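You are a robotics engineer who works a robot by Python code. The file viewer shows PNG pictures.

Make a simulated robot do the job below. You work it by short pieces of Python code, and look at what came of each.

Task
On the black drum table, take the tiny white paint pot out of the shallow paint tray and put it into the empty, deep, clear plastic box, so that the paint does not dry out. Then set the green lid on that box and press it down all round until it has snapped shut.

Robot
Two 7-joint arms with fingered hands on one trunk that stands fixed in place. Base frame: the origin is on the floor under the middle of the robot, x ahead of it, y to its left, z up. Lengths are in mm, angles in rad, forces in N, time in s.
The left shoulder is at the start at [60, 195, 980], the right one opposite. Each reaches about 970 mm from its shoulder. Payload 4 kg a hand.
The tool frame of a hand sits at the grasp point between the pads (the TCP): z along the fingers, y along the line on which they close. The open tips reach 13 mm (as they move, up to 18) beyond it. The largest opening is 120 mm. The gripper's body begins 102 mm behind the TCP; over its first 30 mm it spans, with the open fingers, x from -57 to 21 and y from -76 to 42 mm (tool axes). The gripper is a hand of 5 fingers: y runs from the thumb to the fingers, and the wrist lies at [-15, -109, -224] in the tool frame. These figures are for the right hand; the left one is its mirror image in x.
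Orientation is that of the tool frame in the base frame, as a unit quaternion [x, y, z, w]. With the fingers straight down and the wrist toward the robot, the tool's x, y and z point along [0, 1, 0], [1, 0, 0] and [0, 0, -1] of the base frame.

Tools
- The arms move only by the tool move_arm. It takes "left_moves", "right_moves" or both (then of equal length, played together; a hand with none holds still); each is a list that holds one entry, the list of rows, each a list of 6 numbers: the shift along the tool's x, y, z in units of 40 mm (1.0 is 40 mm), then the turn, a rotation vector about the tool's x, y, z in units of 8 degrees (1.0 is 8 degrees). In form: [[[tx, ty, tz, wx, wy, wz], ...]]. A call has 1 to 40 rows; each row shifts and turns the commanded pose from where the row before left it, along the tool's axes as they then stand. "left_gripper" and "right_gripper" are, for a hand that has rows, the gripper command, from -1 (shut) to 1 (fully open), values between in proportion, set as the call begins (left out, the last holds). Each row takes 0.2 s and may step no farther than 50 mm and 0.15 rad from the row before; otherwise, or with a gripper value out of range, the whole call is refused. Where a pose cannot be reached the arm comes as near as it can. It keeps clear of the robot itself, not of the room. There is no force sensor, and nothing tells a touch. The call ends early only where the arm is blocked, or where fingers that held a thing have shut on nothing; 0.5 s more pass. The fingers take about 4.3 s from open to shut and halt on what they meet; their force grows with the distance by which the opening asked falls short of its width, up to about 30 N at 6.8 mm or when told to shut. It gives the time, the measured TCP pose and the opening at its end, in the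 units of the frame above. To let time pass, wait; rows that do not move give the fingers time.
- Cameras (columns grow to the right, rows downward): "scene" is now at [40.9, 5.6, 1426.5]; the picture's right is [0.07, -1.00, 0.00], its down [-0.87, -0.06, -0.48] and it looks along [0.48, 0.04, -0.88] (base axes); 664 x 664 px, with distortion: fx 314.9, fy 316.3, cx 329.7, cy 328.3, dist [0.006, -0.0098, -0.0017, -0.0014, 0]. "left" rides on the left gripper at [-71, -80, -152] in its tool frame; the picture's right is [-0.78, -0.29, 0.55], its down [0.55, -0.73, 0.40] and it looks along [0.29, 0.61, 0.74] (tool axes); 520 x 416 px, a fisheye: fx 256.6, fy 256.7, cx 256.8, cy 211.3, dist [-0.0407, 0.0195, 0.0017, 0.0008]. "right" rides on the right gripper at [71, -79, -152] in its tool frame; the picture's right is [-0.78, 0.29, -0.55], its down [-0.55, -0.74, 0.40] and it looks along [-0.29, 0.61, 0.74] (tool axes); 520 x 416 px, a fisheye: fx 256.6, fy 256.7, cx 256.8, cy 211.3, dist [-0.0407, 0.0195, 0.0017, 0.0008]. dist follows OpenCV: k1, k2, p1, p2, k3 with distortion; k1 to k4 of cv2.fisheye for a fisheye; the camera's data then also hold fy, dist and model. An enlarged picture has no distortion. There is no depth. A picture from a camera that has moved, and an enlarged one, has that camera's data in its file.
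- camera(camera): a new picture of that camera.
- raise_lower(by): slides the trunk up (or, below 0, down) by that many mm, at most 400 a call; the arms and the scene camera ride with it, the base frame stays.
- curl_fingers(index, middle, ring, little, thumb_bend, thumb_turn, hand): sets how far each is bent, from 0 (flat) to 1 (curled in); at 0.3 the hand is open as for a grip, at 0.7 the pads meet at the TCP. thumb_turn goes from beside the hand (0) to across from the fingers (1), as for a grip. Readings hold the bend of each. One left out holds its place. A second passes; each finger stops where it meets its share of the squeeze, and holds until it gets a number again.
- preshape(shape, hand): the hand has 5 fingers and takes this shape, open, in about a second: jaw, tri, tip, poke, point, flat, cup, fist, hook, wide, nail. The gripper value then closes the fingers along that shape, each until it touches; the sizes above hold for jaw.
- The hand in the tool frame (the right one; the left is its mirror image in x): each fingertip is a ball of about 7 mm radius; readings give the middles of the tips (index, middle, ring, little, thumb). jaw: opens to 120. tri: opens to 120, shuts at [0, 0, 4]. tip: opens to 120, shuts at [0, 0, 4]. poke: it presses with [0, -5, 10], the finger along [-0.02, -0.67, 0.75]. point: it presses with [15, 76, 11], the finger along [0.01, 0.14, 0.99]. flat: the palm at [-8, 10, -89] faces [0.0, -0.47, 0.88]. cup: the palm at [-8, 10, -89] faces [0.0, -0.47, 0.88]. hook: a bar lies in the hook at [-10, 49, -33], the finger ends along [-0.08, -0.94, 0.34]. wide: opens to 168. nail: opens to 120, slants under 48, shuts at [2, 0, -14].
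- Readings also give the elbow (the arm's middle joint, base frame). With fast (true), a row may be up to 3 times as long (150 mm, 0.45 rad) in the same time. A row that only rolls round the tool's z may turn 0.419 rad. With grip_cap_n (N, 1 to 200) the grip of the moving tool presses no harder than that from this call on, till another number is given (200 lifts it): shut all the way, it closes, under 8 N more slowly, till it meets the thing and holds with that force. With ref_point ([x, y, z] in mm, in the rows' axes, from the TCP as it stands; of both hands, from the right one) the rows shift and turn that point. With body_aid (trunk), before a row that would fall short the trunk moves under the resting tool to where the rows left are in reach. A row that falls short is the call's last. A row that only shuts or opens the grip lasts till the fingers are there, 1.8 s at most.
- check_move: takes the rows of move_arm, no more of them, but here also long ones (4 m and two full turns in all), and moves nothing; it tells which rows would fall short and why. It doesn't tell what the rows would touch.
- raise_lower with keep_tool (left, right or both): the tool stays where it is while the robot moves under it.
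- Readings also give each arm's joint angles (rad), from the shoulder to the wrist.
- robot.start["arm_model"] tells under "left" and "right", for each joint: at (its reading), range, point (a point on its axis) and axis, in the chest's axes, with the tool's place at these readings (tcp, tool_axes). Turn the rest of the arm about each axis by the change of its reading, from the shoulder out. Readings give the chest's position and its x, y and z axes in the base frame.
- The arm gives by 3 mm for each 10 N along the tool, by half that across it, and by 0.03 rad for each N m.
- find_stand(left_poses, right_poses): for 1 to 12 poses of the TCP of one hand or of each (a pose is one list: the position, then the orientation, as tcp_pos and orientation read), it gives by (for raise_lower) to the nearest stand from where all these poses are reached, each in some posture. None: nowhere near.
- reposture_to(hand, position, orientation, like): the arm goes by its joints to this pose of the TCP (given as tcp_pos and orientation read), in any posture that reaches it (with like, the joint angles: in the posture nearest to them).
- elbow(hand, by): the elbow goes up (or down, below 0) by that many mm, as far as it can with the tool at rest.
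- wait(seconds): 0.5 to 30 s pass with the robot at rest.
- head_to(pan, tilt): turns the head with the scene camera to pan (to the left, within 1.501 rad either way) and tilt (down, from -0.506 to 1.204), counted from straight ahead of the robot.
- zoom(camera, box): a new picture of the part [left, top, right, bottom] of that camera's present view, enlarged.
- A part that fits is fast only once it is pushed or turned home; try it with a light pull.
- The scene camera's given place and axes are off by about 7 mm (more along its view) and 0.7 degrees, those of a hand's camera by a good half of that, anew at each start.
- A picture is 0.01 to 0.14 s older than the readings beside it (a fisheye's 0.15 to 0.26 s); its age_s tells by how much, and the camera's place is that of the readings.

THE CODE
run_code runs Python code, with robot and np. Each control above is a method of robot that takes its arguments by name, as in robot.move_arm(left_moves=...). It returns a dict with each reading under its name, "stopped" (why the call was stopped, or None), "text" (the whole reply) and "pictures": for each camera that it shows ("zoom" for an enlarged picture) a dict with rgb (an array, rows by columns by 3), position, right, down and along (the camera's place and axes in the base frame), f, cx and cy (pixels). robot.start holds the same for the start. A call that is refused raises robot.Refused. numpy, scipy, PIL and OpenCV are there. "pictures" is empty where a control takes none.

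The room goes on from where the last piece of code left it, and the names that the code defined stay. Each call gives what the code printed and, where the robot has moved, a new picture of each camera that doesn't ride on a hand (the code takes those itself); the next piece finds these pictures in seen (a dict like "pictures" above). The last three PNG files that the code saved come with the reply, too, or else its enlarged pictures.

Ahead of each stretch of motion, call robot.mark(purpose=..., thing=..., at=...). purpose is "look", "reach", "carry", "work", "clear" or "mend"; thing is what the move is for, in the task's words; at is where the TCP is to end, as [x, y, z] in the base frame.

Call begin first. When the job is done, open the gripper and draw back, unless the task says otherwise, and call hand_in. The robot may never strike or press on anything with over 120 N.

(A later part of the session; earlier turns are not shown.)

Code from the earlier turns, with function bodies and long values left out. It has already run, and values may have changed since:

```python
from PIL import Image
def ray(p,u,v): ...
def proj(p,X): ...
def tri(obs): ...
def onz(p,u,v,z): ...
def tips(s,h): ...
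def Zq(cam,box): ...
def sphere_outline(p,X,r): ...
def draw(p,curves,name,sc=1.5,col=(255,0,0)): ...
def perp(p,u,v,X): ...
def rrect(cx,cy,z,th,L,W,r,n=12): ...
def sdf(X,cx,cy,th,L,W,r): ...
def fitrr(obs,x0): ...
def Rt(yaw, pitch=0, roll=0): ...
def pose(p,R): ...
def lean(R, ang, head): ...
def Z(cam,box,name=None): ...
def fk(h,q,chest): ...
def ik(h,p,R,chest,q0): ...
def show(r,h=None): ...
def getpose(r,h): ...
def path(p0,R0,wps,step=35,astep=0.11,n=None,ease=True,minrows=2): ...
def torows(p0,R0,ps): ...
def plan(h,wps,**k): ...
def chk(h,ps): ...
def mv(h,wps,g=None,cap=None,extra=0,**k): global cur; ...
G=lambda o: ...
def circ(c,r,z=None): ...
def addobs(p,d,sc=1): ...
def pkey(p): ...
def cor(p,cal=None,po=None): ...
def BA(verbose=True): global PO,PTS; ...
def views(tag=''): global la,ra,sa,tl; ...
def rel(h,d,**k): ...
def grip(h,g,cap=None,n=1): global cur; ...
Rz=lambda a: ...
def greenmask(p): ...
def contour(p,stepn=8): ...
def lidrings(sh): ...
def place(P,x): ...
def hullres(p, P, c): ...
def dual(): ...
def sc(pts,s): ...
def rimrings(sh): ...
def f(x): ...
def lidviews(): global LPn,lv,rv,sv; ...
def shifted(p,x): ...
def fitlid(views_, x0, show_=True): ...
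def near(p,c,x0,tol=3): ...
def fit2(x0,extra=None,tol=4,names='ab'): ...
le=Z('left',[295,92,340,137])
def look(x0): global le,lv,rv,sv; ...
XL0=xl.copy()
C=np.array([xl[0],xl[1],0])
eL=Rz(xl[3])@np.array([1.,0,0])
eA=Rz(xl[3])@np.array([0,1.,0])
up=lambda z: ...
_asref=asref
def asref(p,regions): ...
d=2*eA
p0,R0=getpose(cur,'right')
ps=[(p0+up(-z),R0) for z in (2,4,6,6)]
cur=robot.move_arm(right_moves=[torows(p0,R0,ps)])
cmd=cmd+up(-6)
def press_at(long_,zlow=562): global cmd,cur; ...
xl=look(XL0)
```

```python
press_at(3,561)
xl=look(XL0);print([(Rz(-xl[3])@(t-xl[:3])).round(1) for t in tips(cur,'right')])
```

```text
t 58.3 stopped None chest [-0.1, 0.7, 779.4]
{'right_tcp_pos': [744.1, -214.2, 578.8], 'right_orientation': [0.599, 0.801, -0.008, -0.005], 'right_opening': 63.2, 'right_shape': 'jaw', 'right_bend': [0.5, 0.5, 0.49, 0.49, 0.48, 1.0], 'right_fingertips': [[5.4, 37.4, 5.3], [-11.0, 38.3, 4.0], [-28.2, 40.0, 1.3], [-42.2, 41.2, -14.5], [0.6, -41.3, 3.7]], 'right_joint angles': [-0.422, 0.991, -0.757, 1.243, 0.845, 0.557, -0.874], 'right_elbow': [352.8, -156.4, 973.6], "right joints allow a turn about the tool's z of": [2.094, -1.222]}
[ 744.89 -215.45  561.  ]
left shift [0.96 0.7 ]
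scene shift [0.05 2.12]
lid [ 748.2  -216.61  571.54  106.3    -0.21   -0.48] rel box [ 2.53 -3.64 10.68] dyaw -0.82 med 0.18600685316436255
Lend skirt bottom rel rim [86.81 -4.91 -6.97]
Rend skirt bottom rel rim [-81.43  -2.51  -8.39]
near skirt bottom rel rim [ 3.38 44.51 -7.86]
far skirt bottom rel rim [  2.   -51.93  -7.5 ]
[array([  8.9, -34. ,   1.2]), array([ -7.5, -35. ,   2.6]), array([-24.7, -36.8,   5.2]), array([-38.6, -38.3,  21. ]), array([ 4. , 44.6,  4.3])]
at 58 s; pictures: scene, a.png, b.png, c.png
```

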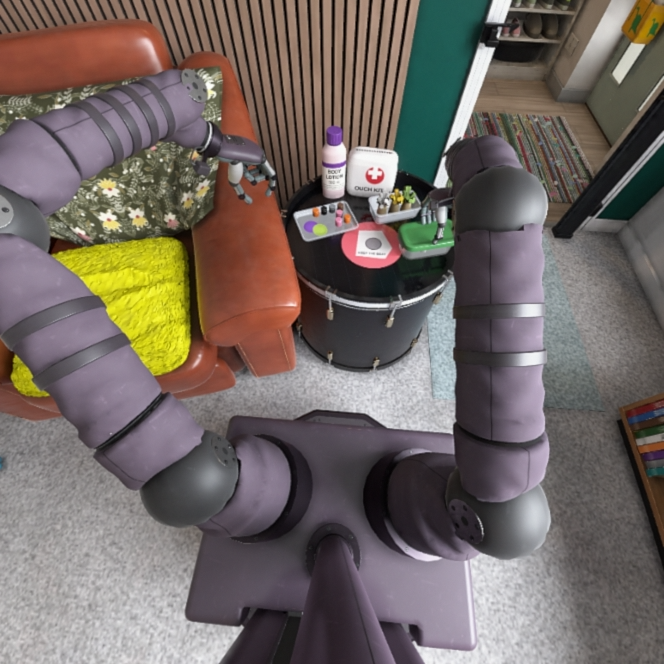

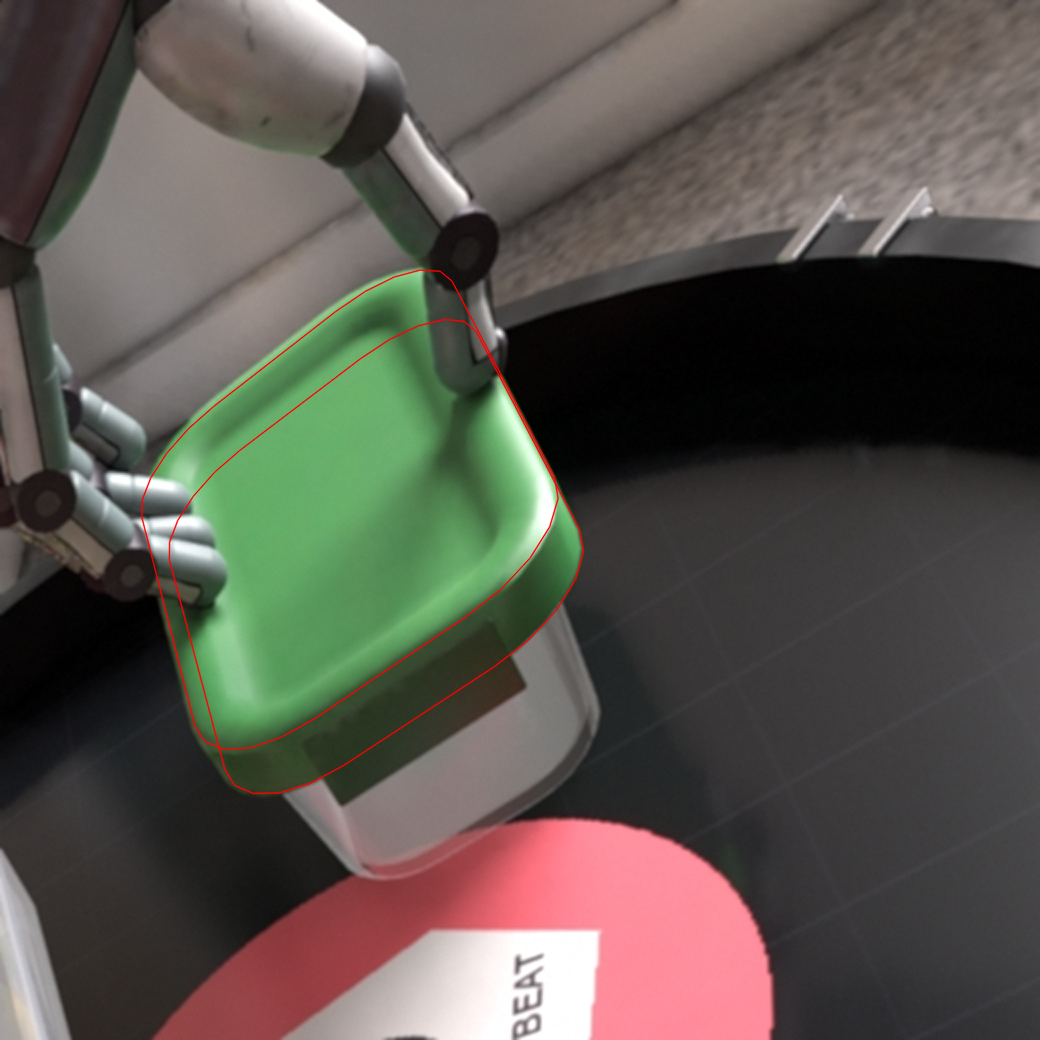

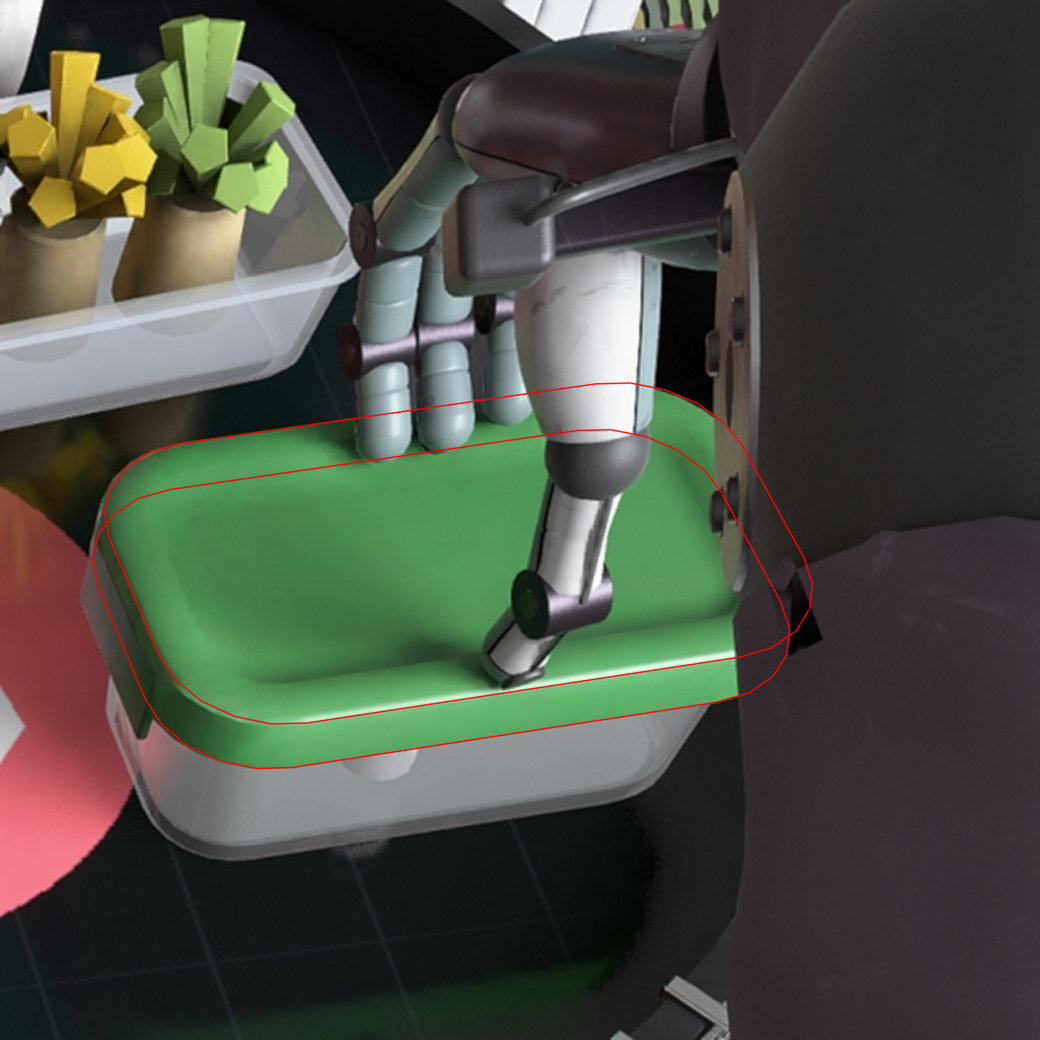

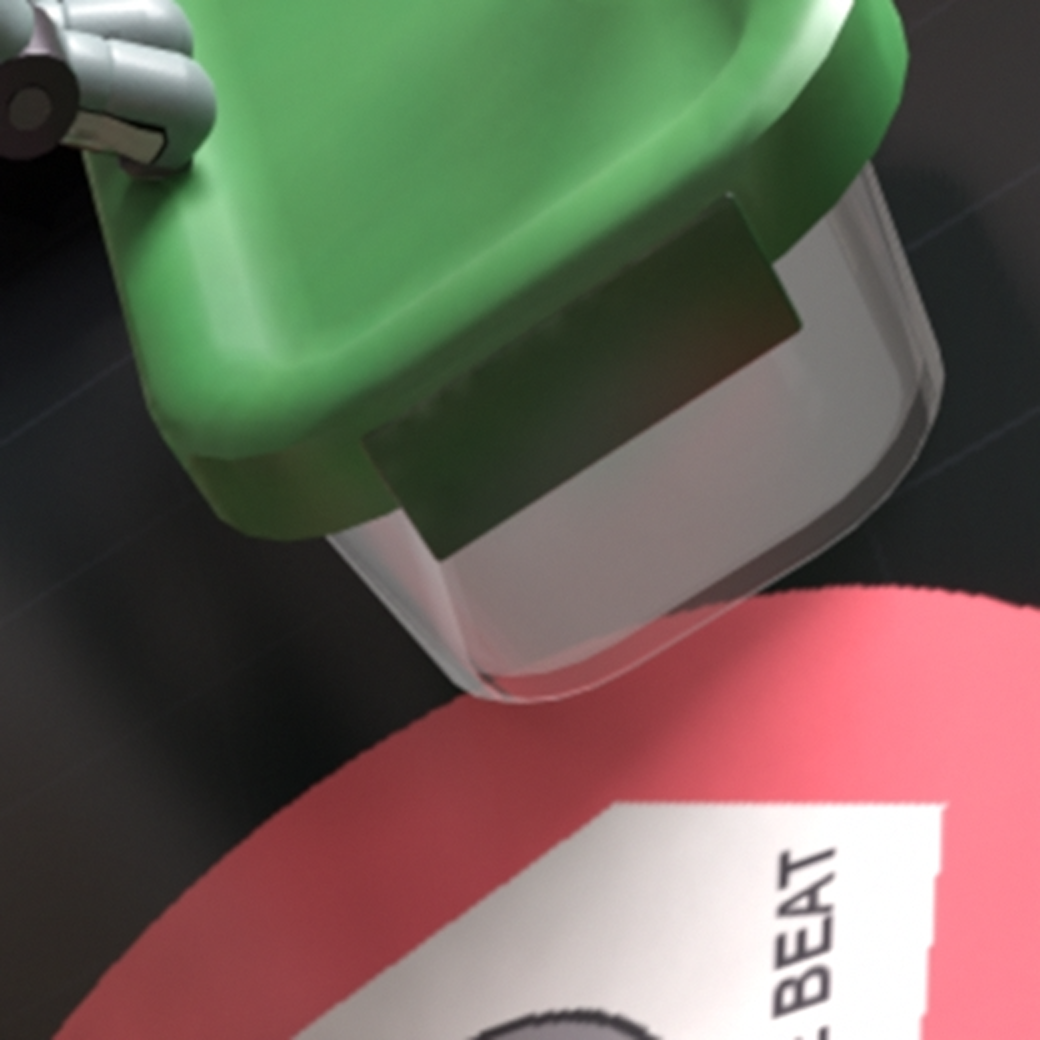

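```python
C=np.array([xl[0],xl[1],0]);RP=Rt(xl[3]-90)
robot.mark(purpose="reach",thing="green lid",at=[float(v) for v in C+up(564)])
a=np.r_[cmd[:2],0]
ps=[(a+up(z),RP) for z in (570,581,589)]
cur=robot.move_arm(right_moves=[torows(cmd,RP,ps)]);show(cur,'right')
p0,R0=getpose(cur,'right')
tg=C+1*eL
ps=path(p0,R0,[(tg+up(589),RP)],n=7)+[(tg+up(z),RP) for z in (587,583,577,570,565.5,564)]
cur=robot.move_arm(right_moves=[torows(p0,R0,ps)],right_gripper=G(112));show(cur,'right')
if cur['stopped'] is None and abs(cur['right_tcp_pos'][2]-564)<3:
    grip('right',-1,cap=12)
    xl=look(XL0);le0,sv0,lv0=le,sv,lv
    robot.mark(purpose="work",thing="green lid",at=[float(v) for v in C+up(571)])
    rel('right',[0,0,7],step=2)
    xl=look(XL0+[2,2,7,0,0,0])
    Image.fromarray(np.hstack([le0['rgb'],le['rgb']])).save('c.png')
    Image.fromarray(np.hstack([sv0['rgb'],sv['rgb']])).save('b.png')
```

```text
t 60.2 stopped None chest [1.8, -0.0, 779.7]
{'right_tcp_pos': [743.0, -215.3, 588.0], 'right_orientation': [0.599, 0.8, -0.002, -0.002], 'right_opening': 63.3, 'right_shape': 'jaw', 'right_bend': [0.49, 0.48, 0.49, 0.49, 0.49, 1.0], 'right_fingertips': [[6.2, 38.8, 5.0], [-11.1, 38.8, 4.8], [-28.2, 40.0, 1.3], [-42.2, 41.2, -14.5], [-1.0, -39.5, 3.7]], 'right_joint angles': [-0.429, 0.958, -0.75, 1.271, 0.843, 0.546, -0.888], 'right_elbow': [347.8, -159.7, 984.5], "right joints allow a turn about the tool's z of": [2.094, -1.222]}
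t 63.6 stopped None chest [1.9, -0.0, 779.7]
{'right_tcp_pos': [746.7, -215.5, 563.7], 'right_orientation': [0.599, 0.801, 0.001, 0.001], 'right_opening': 109.7, 'right_shape': 'jaw', 'right_bend': [0.33, 0.33, 0.33, 0.33, 0.33, 0.98], 'right_fingertips': [[5.6, 62.6, 5.1], [-11.5, 63.1, 5.5], [-28.3, 63.6, -0.2], [-43.3, 65.2, -15.5], [-0.4, -62.1, 2.5]], 'right_joint angles': [-0.391, 0.986, -0.707, 1.26, 0.86, 0.504, -0.922], 'right_elbow': [356.4, -165.5, 971.1], "right joints allow a turn about the tool's z of": [2.094, -1.222]}
t 65.0 stopped None chest [1.8, -0.1, 779.7]
{'right_tcp_pos': [746.6, -215.6, 563.5], 'right_orientation': [0.599, 0.801, 0.001, 0.001], 'right_opening': 95.0, 'right_shape': 'jaw', 'right_bend': [0.38, 0.38, 0.39, 0.42, 0.39, 0.98], 'right_fingertips': [[6.2, 55.2, 5.2], [-11.0, 55.1, 4.8], [-28.2, 55.0, -0.1], [-41.3, 53.1, -14.5], [1.0, -53.2, 4.5]], 'right_joint angles': [-0.391, 0.986, -0.705, 1.26, 0.862, 0.504, -0.922], 'right_elbow': [356.4, -165.5, 971.1], "right joints allow a turn about the tool's z of": [2.094, -1.222]}
left shift [1.81 0.65]
scene shift [ 0.11 -0.65]
lid [ 749.11 -217.02  571.26  105.95   -0.3    -0.19] rel box [ 1.87 -4.4  10.39] dyaw -1.16 med 0.20806122960406537
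Lend skirt bottom rel rim [86.05 -6.2  -7.7 ]
Rend skirt bottom rel rim [-82.18  -2.79  -8.24]
near skirt bottom rel rim [ 2.91 43.72 -8.22]
far skirt bottom rel rim [  0.95 -52.71  -7.71]
6 rows
t 66.4 stopped None chest [1.9, -0.1, 779.7]
{'right_tcp_pos': [747.7, -215.0, 569.1], 'right_orientation': [0.599, 0.801, 0.0, 0.0], 'right_opening': 93.7, 'right_shape': 'jaw', 'right_bend': [0.38, 0.38, 0.39, 0.42, 0.4, 0.99], 'right_fingertips': [[6.2, 55.2, 5.2], [-11.0, 55.1, 4.8], [-28.2, 55.0, -0.1], [-41.3, 53.1, -14.5], [0.6, -52.6, 4.7]], 'right_joint angles': [-0.398, 0.979, -0.714, 1.262, 0.853, 0.511, -0.911], 'right_elbow': [354.6, -161.1, 973.2], "right joints allow a turn about the tool's z of": [2.094, -1.222]}
left shift [1.74 0.37]
scene shift [ 0.11 -0.69]
lid [ 749.25 -216.91  576.17  106.22   -0.15   -0.66] rel box [ 1.94 -4.56 15.31] dyaw -0.89 med 0.2004258294838365
Lend skirt bottom rel rim [86.27 -5.92 -2.07]
Rend skirt bottom rel rim [-81.97  -3.3   -4.02]
near skirt bottom rel rim [ 2.9  43.61 -3.17]
far skirt bottom rel rim [  1.4  -52.83  -2.92]
at 66 s; pictures: scene, a.png, c.png, b.png
```

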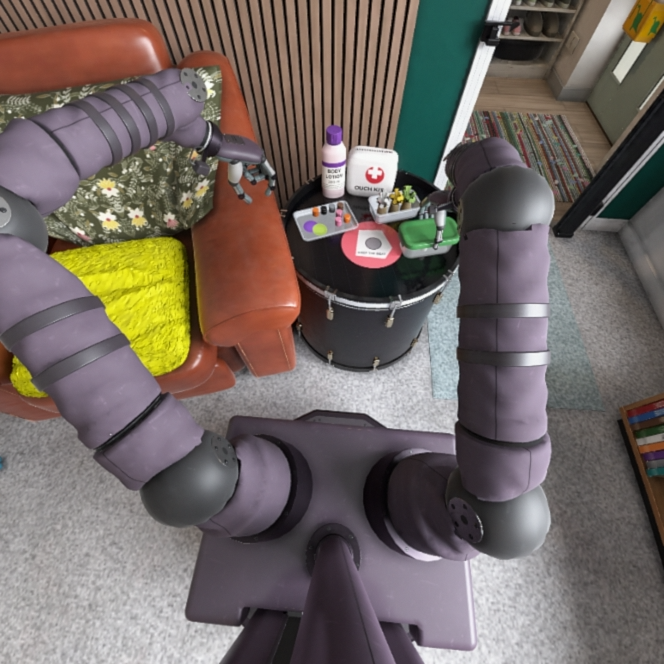

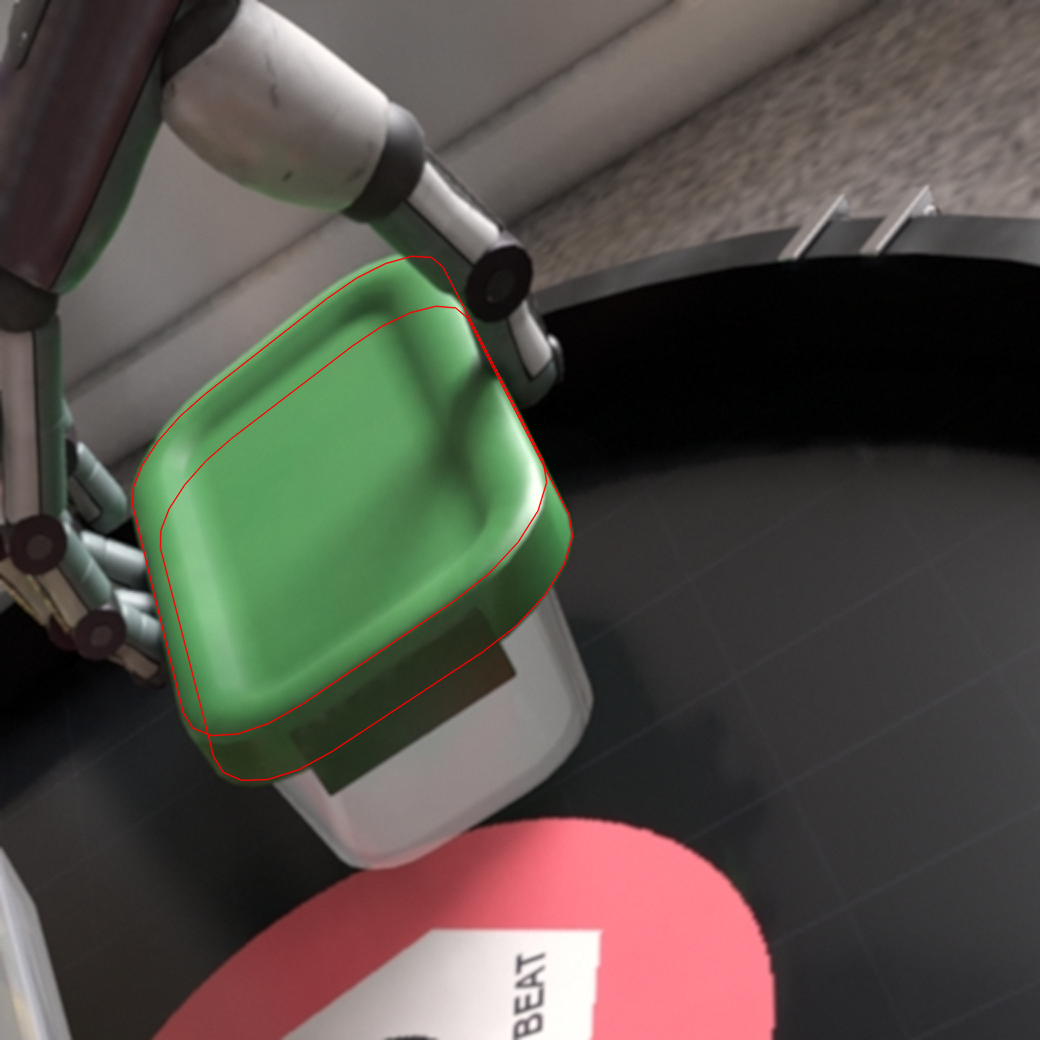

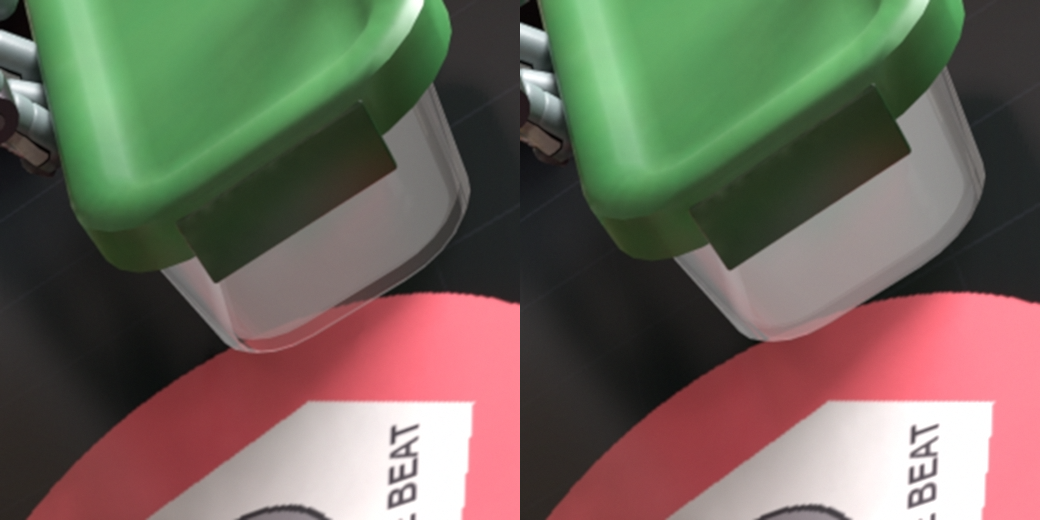

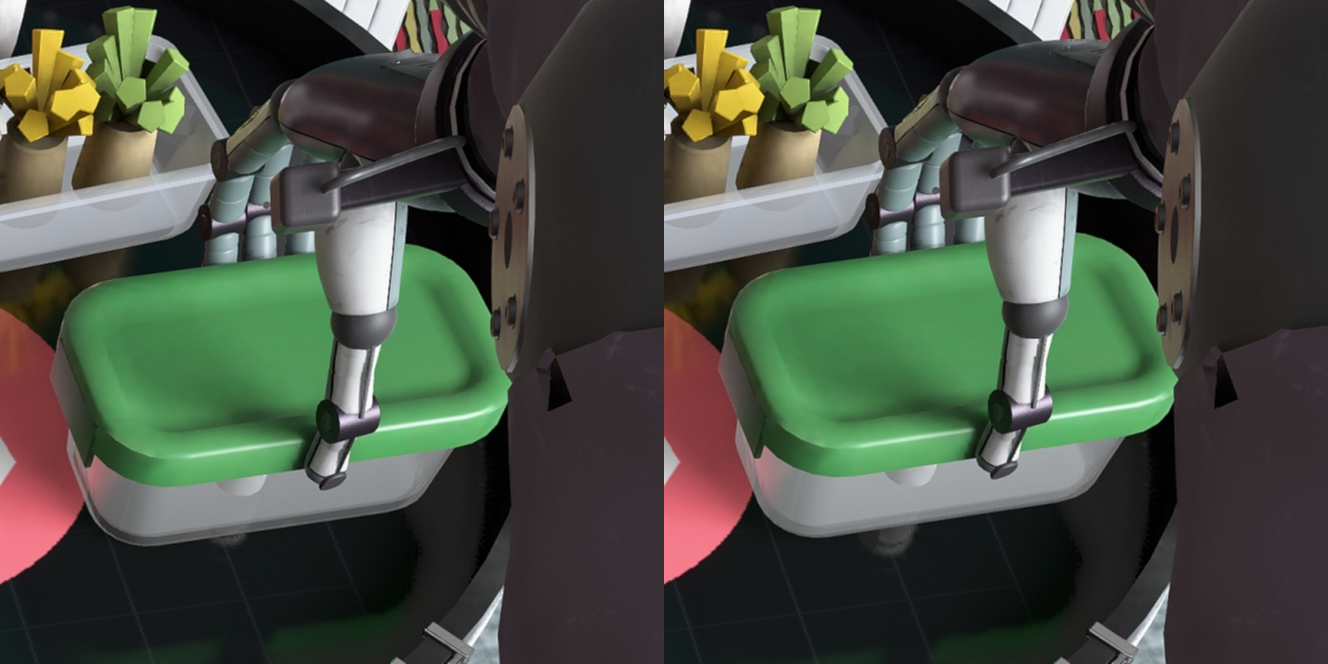

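```python
robot.mark(purpose="carry",thing="clear plastic box",at=[747,-215.5,563])
rel('right',[0,0,-7.5],step=2.5)
robot.mark(purpose="clear",thing="green lid",at=[620,-350,700])
grip('right',1)
p0,R0=getpose(cur,'right')
mv('right',[(p0+up(45),R0,18),([620,-350,700],Rt(10))],step=32)
xl=look(XL0+[3,2,0,0,0,0])
zf=Z('scene',[280,115,480,315],'c')
```

```text
5 rows
t 67.5 stopped None chest [1.9, -0.1, 779.7]
{'right_tcp_pos': [747.6, -215.3, 562.6], 'right_orientation': [0.599, 0.801, 0.001, 0.001], 'right_opening': 93.7, 'right_shape': 'jaw', 'right_bend': [0.38, 0.38, 0.39, 0.42, 0.4, 0.99], 'right_fingertips': [[6.2, 55.2, 5.2], [-11.0, 55.1, 4.8], [-28.2, 55.0, -0.1], [-41.3, 53.1, -14.5], [0.6, -52.6, 4.7]], 'right_joint angles': [-0.387, 0.984, -0.702, 1.26, 0.859, 0.501, -0.922], 'right_elbow': [354.5, -162.5, 973.3], "right joints allow a turn about the tool's z of": [2.094, -1.222]}
t 68.8 stopped None chest [1.8, -0.0, 779.7]
{'right_tcp_pos': [747.9, -215.2, 562.1], 'right_orientation': [0.599, 0.801, 0.0, 0.0], 'right_opening': 116.1, 'right_shape': 'jaw', 'right_bend': [0.3, 0.3, 0.3, 0.3, 0.24, 0.97], 'right_fingertips': [[5.5, 66.6, 4.9], [-10.8, 66.9, 5.1], [-27.9, 67.8, 0.4], [-41.8, 67.4, -16.3], [-0.6, -67.1, 1.6]], 'right_joint angles': [-0.387, 0.986, -0.702, 1.262, 0.859, 0.501, -0.922], 'right_elbow': [354.5, -162.5, 973.3], "right joints allow a turn about the tool's z of": [2.094, -1.222]}
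11 rows
t 71.4 stopped None chest [1.1, 0.4, 780.9]
{'right_tcp_pos': [620.8, -351.3, 699.7], 'right_orientation': [0.645, 0.764, 0.002, 0.002], 'right_opening': 115.7, 'right_shape': 'jaw', 'right_bend': [0.3, 0.3, 0.3, 0.3, 0.24, 0.97], 'right_fingertips': [[5.5, 66.6, 4.9], [-10.8, 66.9, 5.1], [-27.9, 67.8, 0.4], [-41.8, 67.4, -16.3], [-0.6, -67.1, 1.6]], 'right_joint angles': [-0.588, 0.531, -1.026, 1.627, 0.737, 0.613, -0.981], 'right_elbow': [239.7, -218.4, 1084.3], "right joints allow a turn about the tool's z of": [2.967, -2.094]}
left shift [1.1  1.18]
scene shift [-0.9   0.64]
lid [ 747.99 -216.7   571.47  105.79   -0.36   -0.25] rel box [ 2.51 -3.42 10.61] dyaw -1.33 med 0.19745465718276933
Lend skirt bottom rel rim [86.7  -5.49 -7.39]
Rend skirt bottom rel rim [-81.52  -1.6   -8.12]
near skirt bottom rel rim [ 3.71 44.67 -8.06]
far skirt bottom rel rim [  1.47 -51.75  -7.45]
at 71 s; pictures: scene, a.png, b.png, c.png
```

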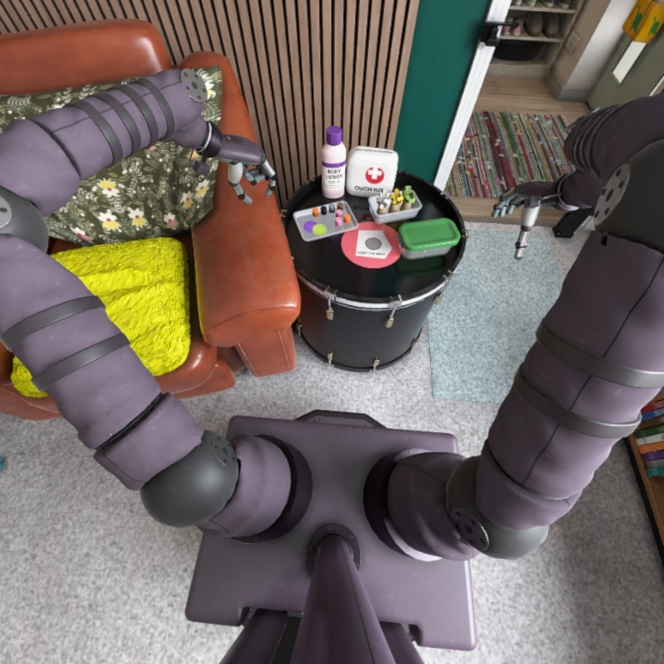

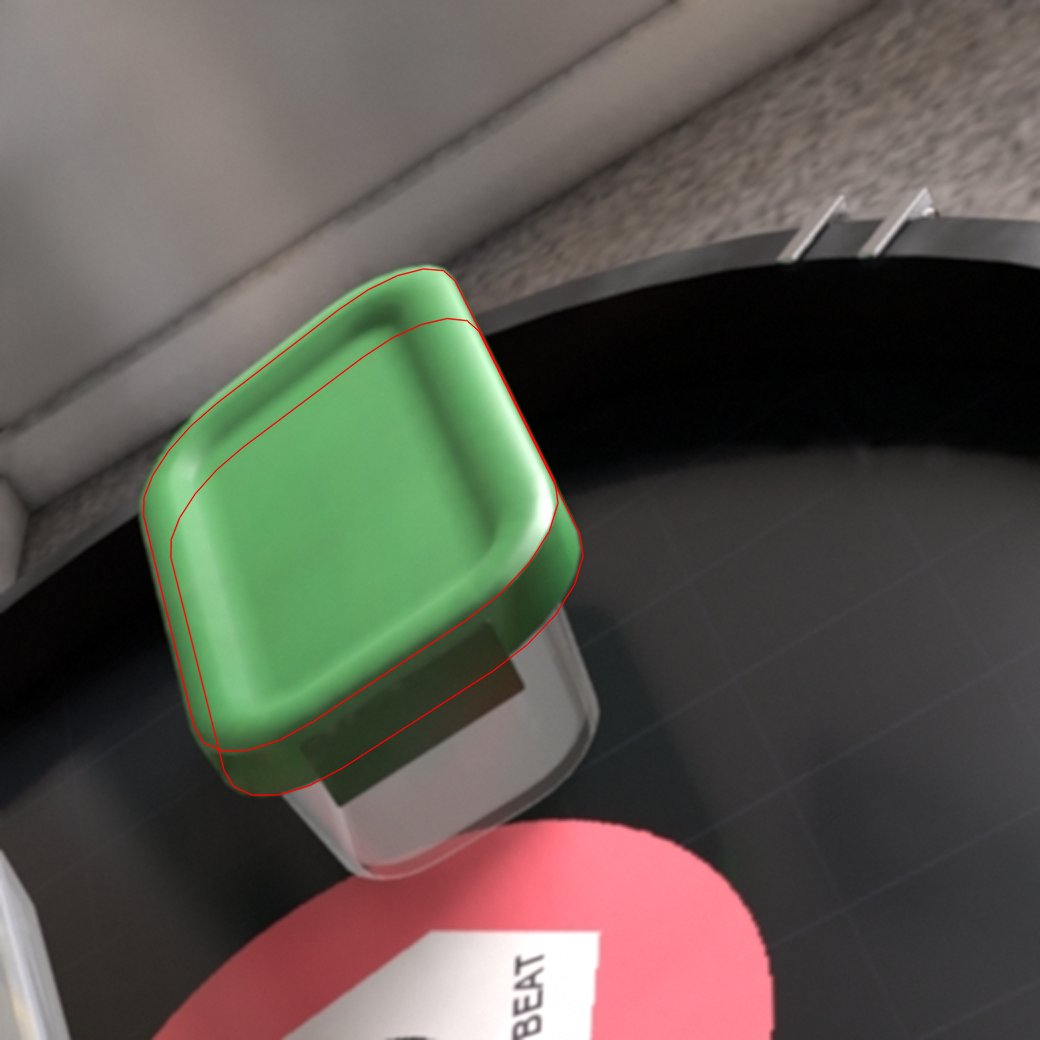

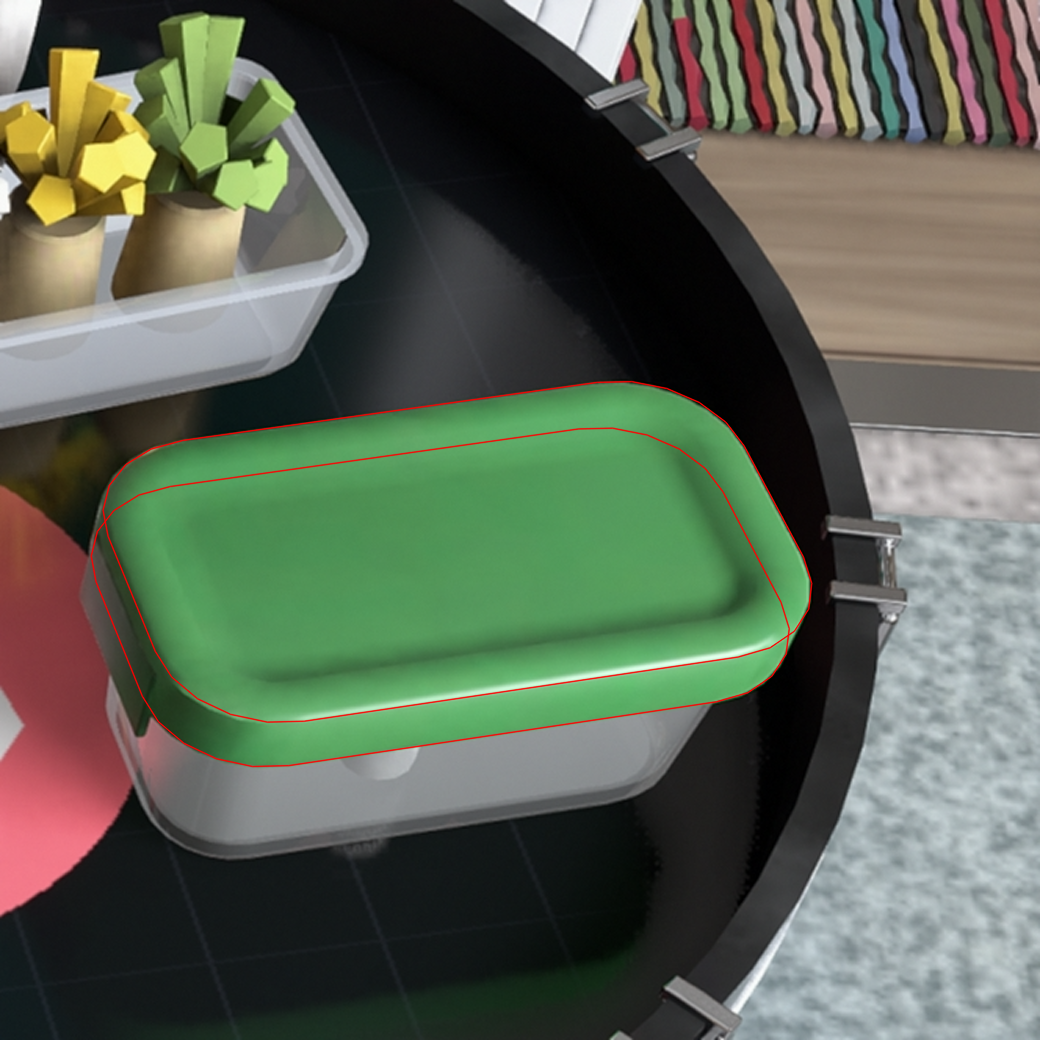

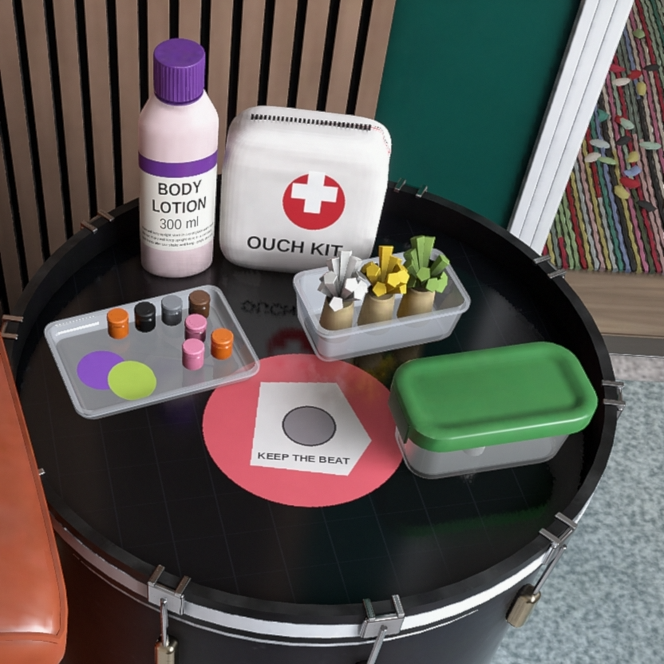

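Request:
hand_in()

```text
Handed in.
```

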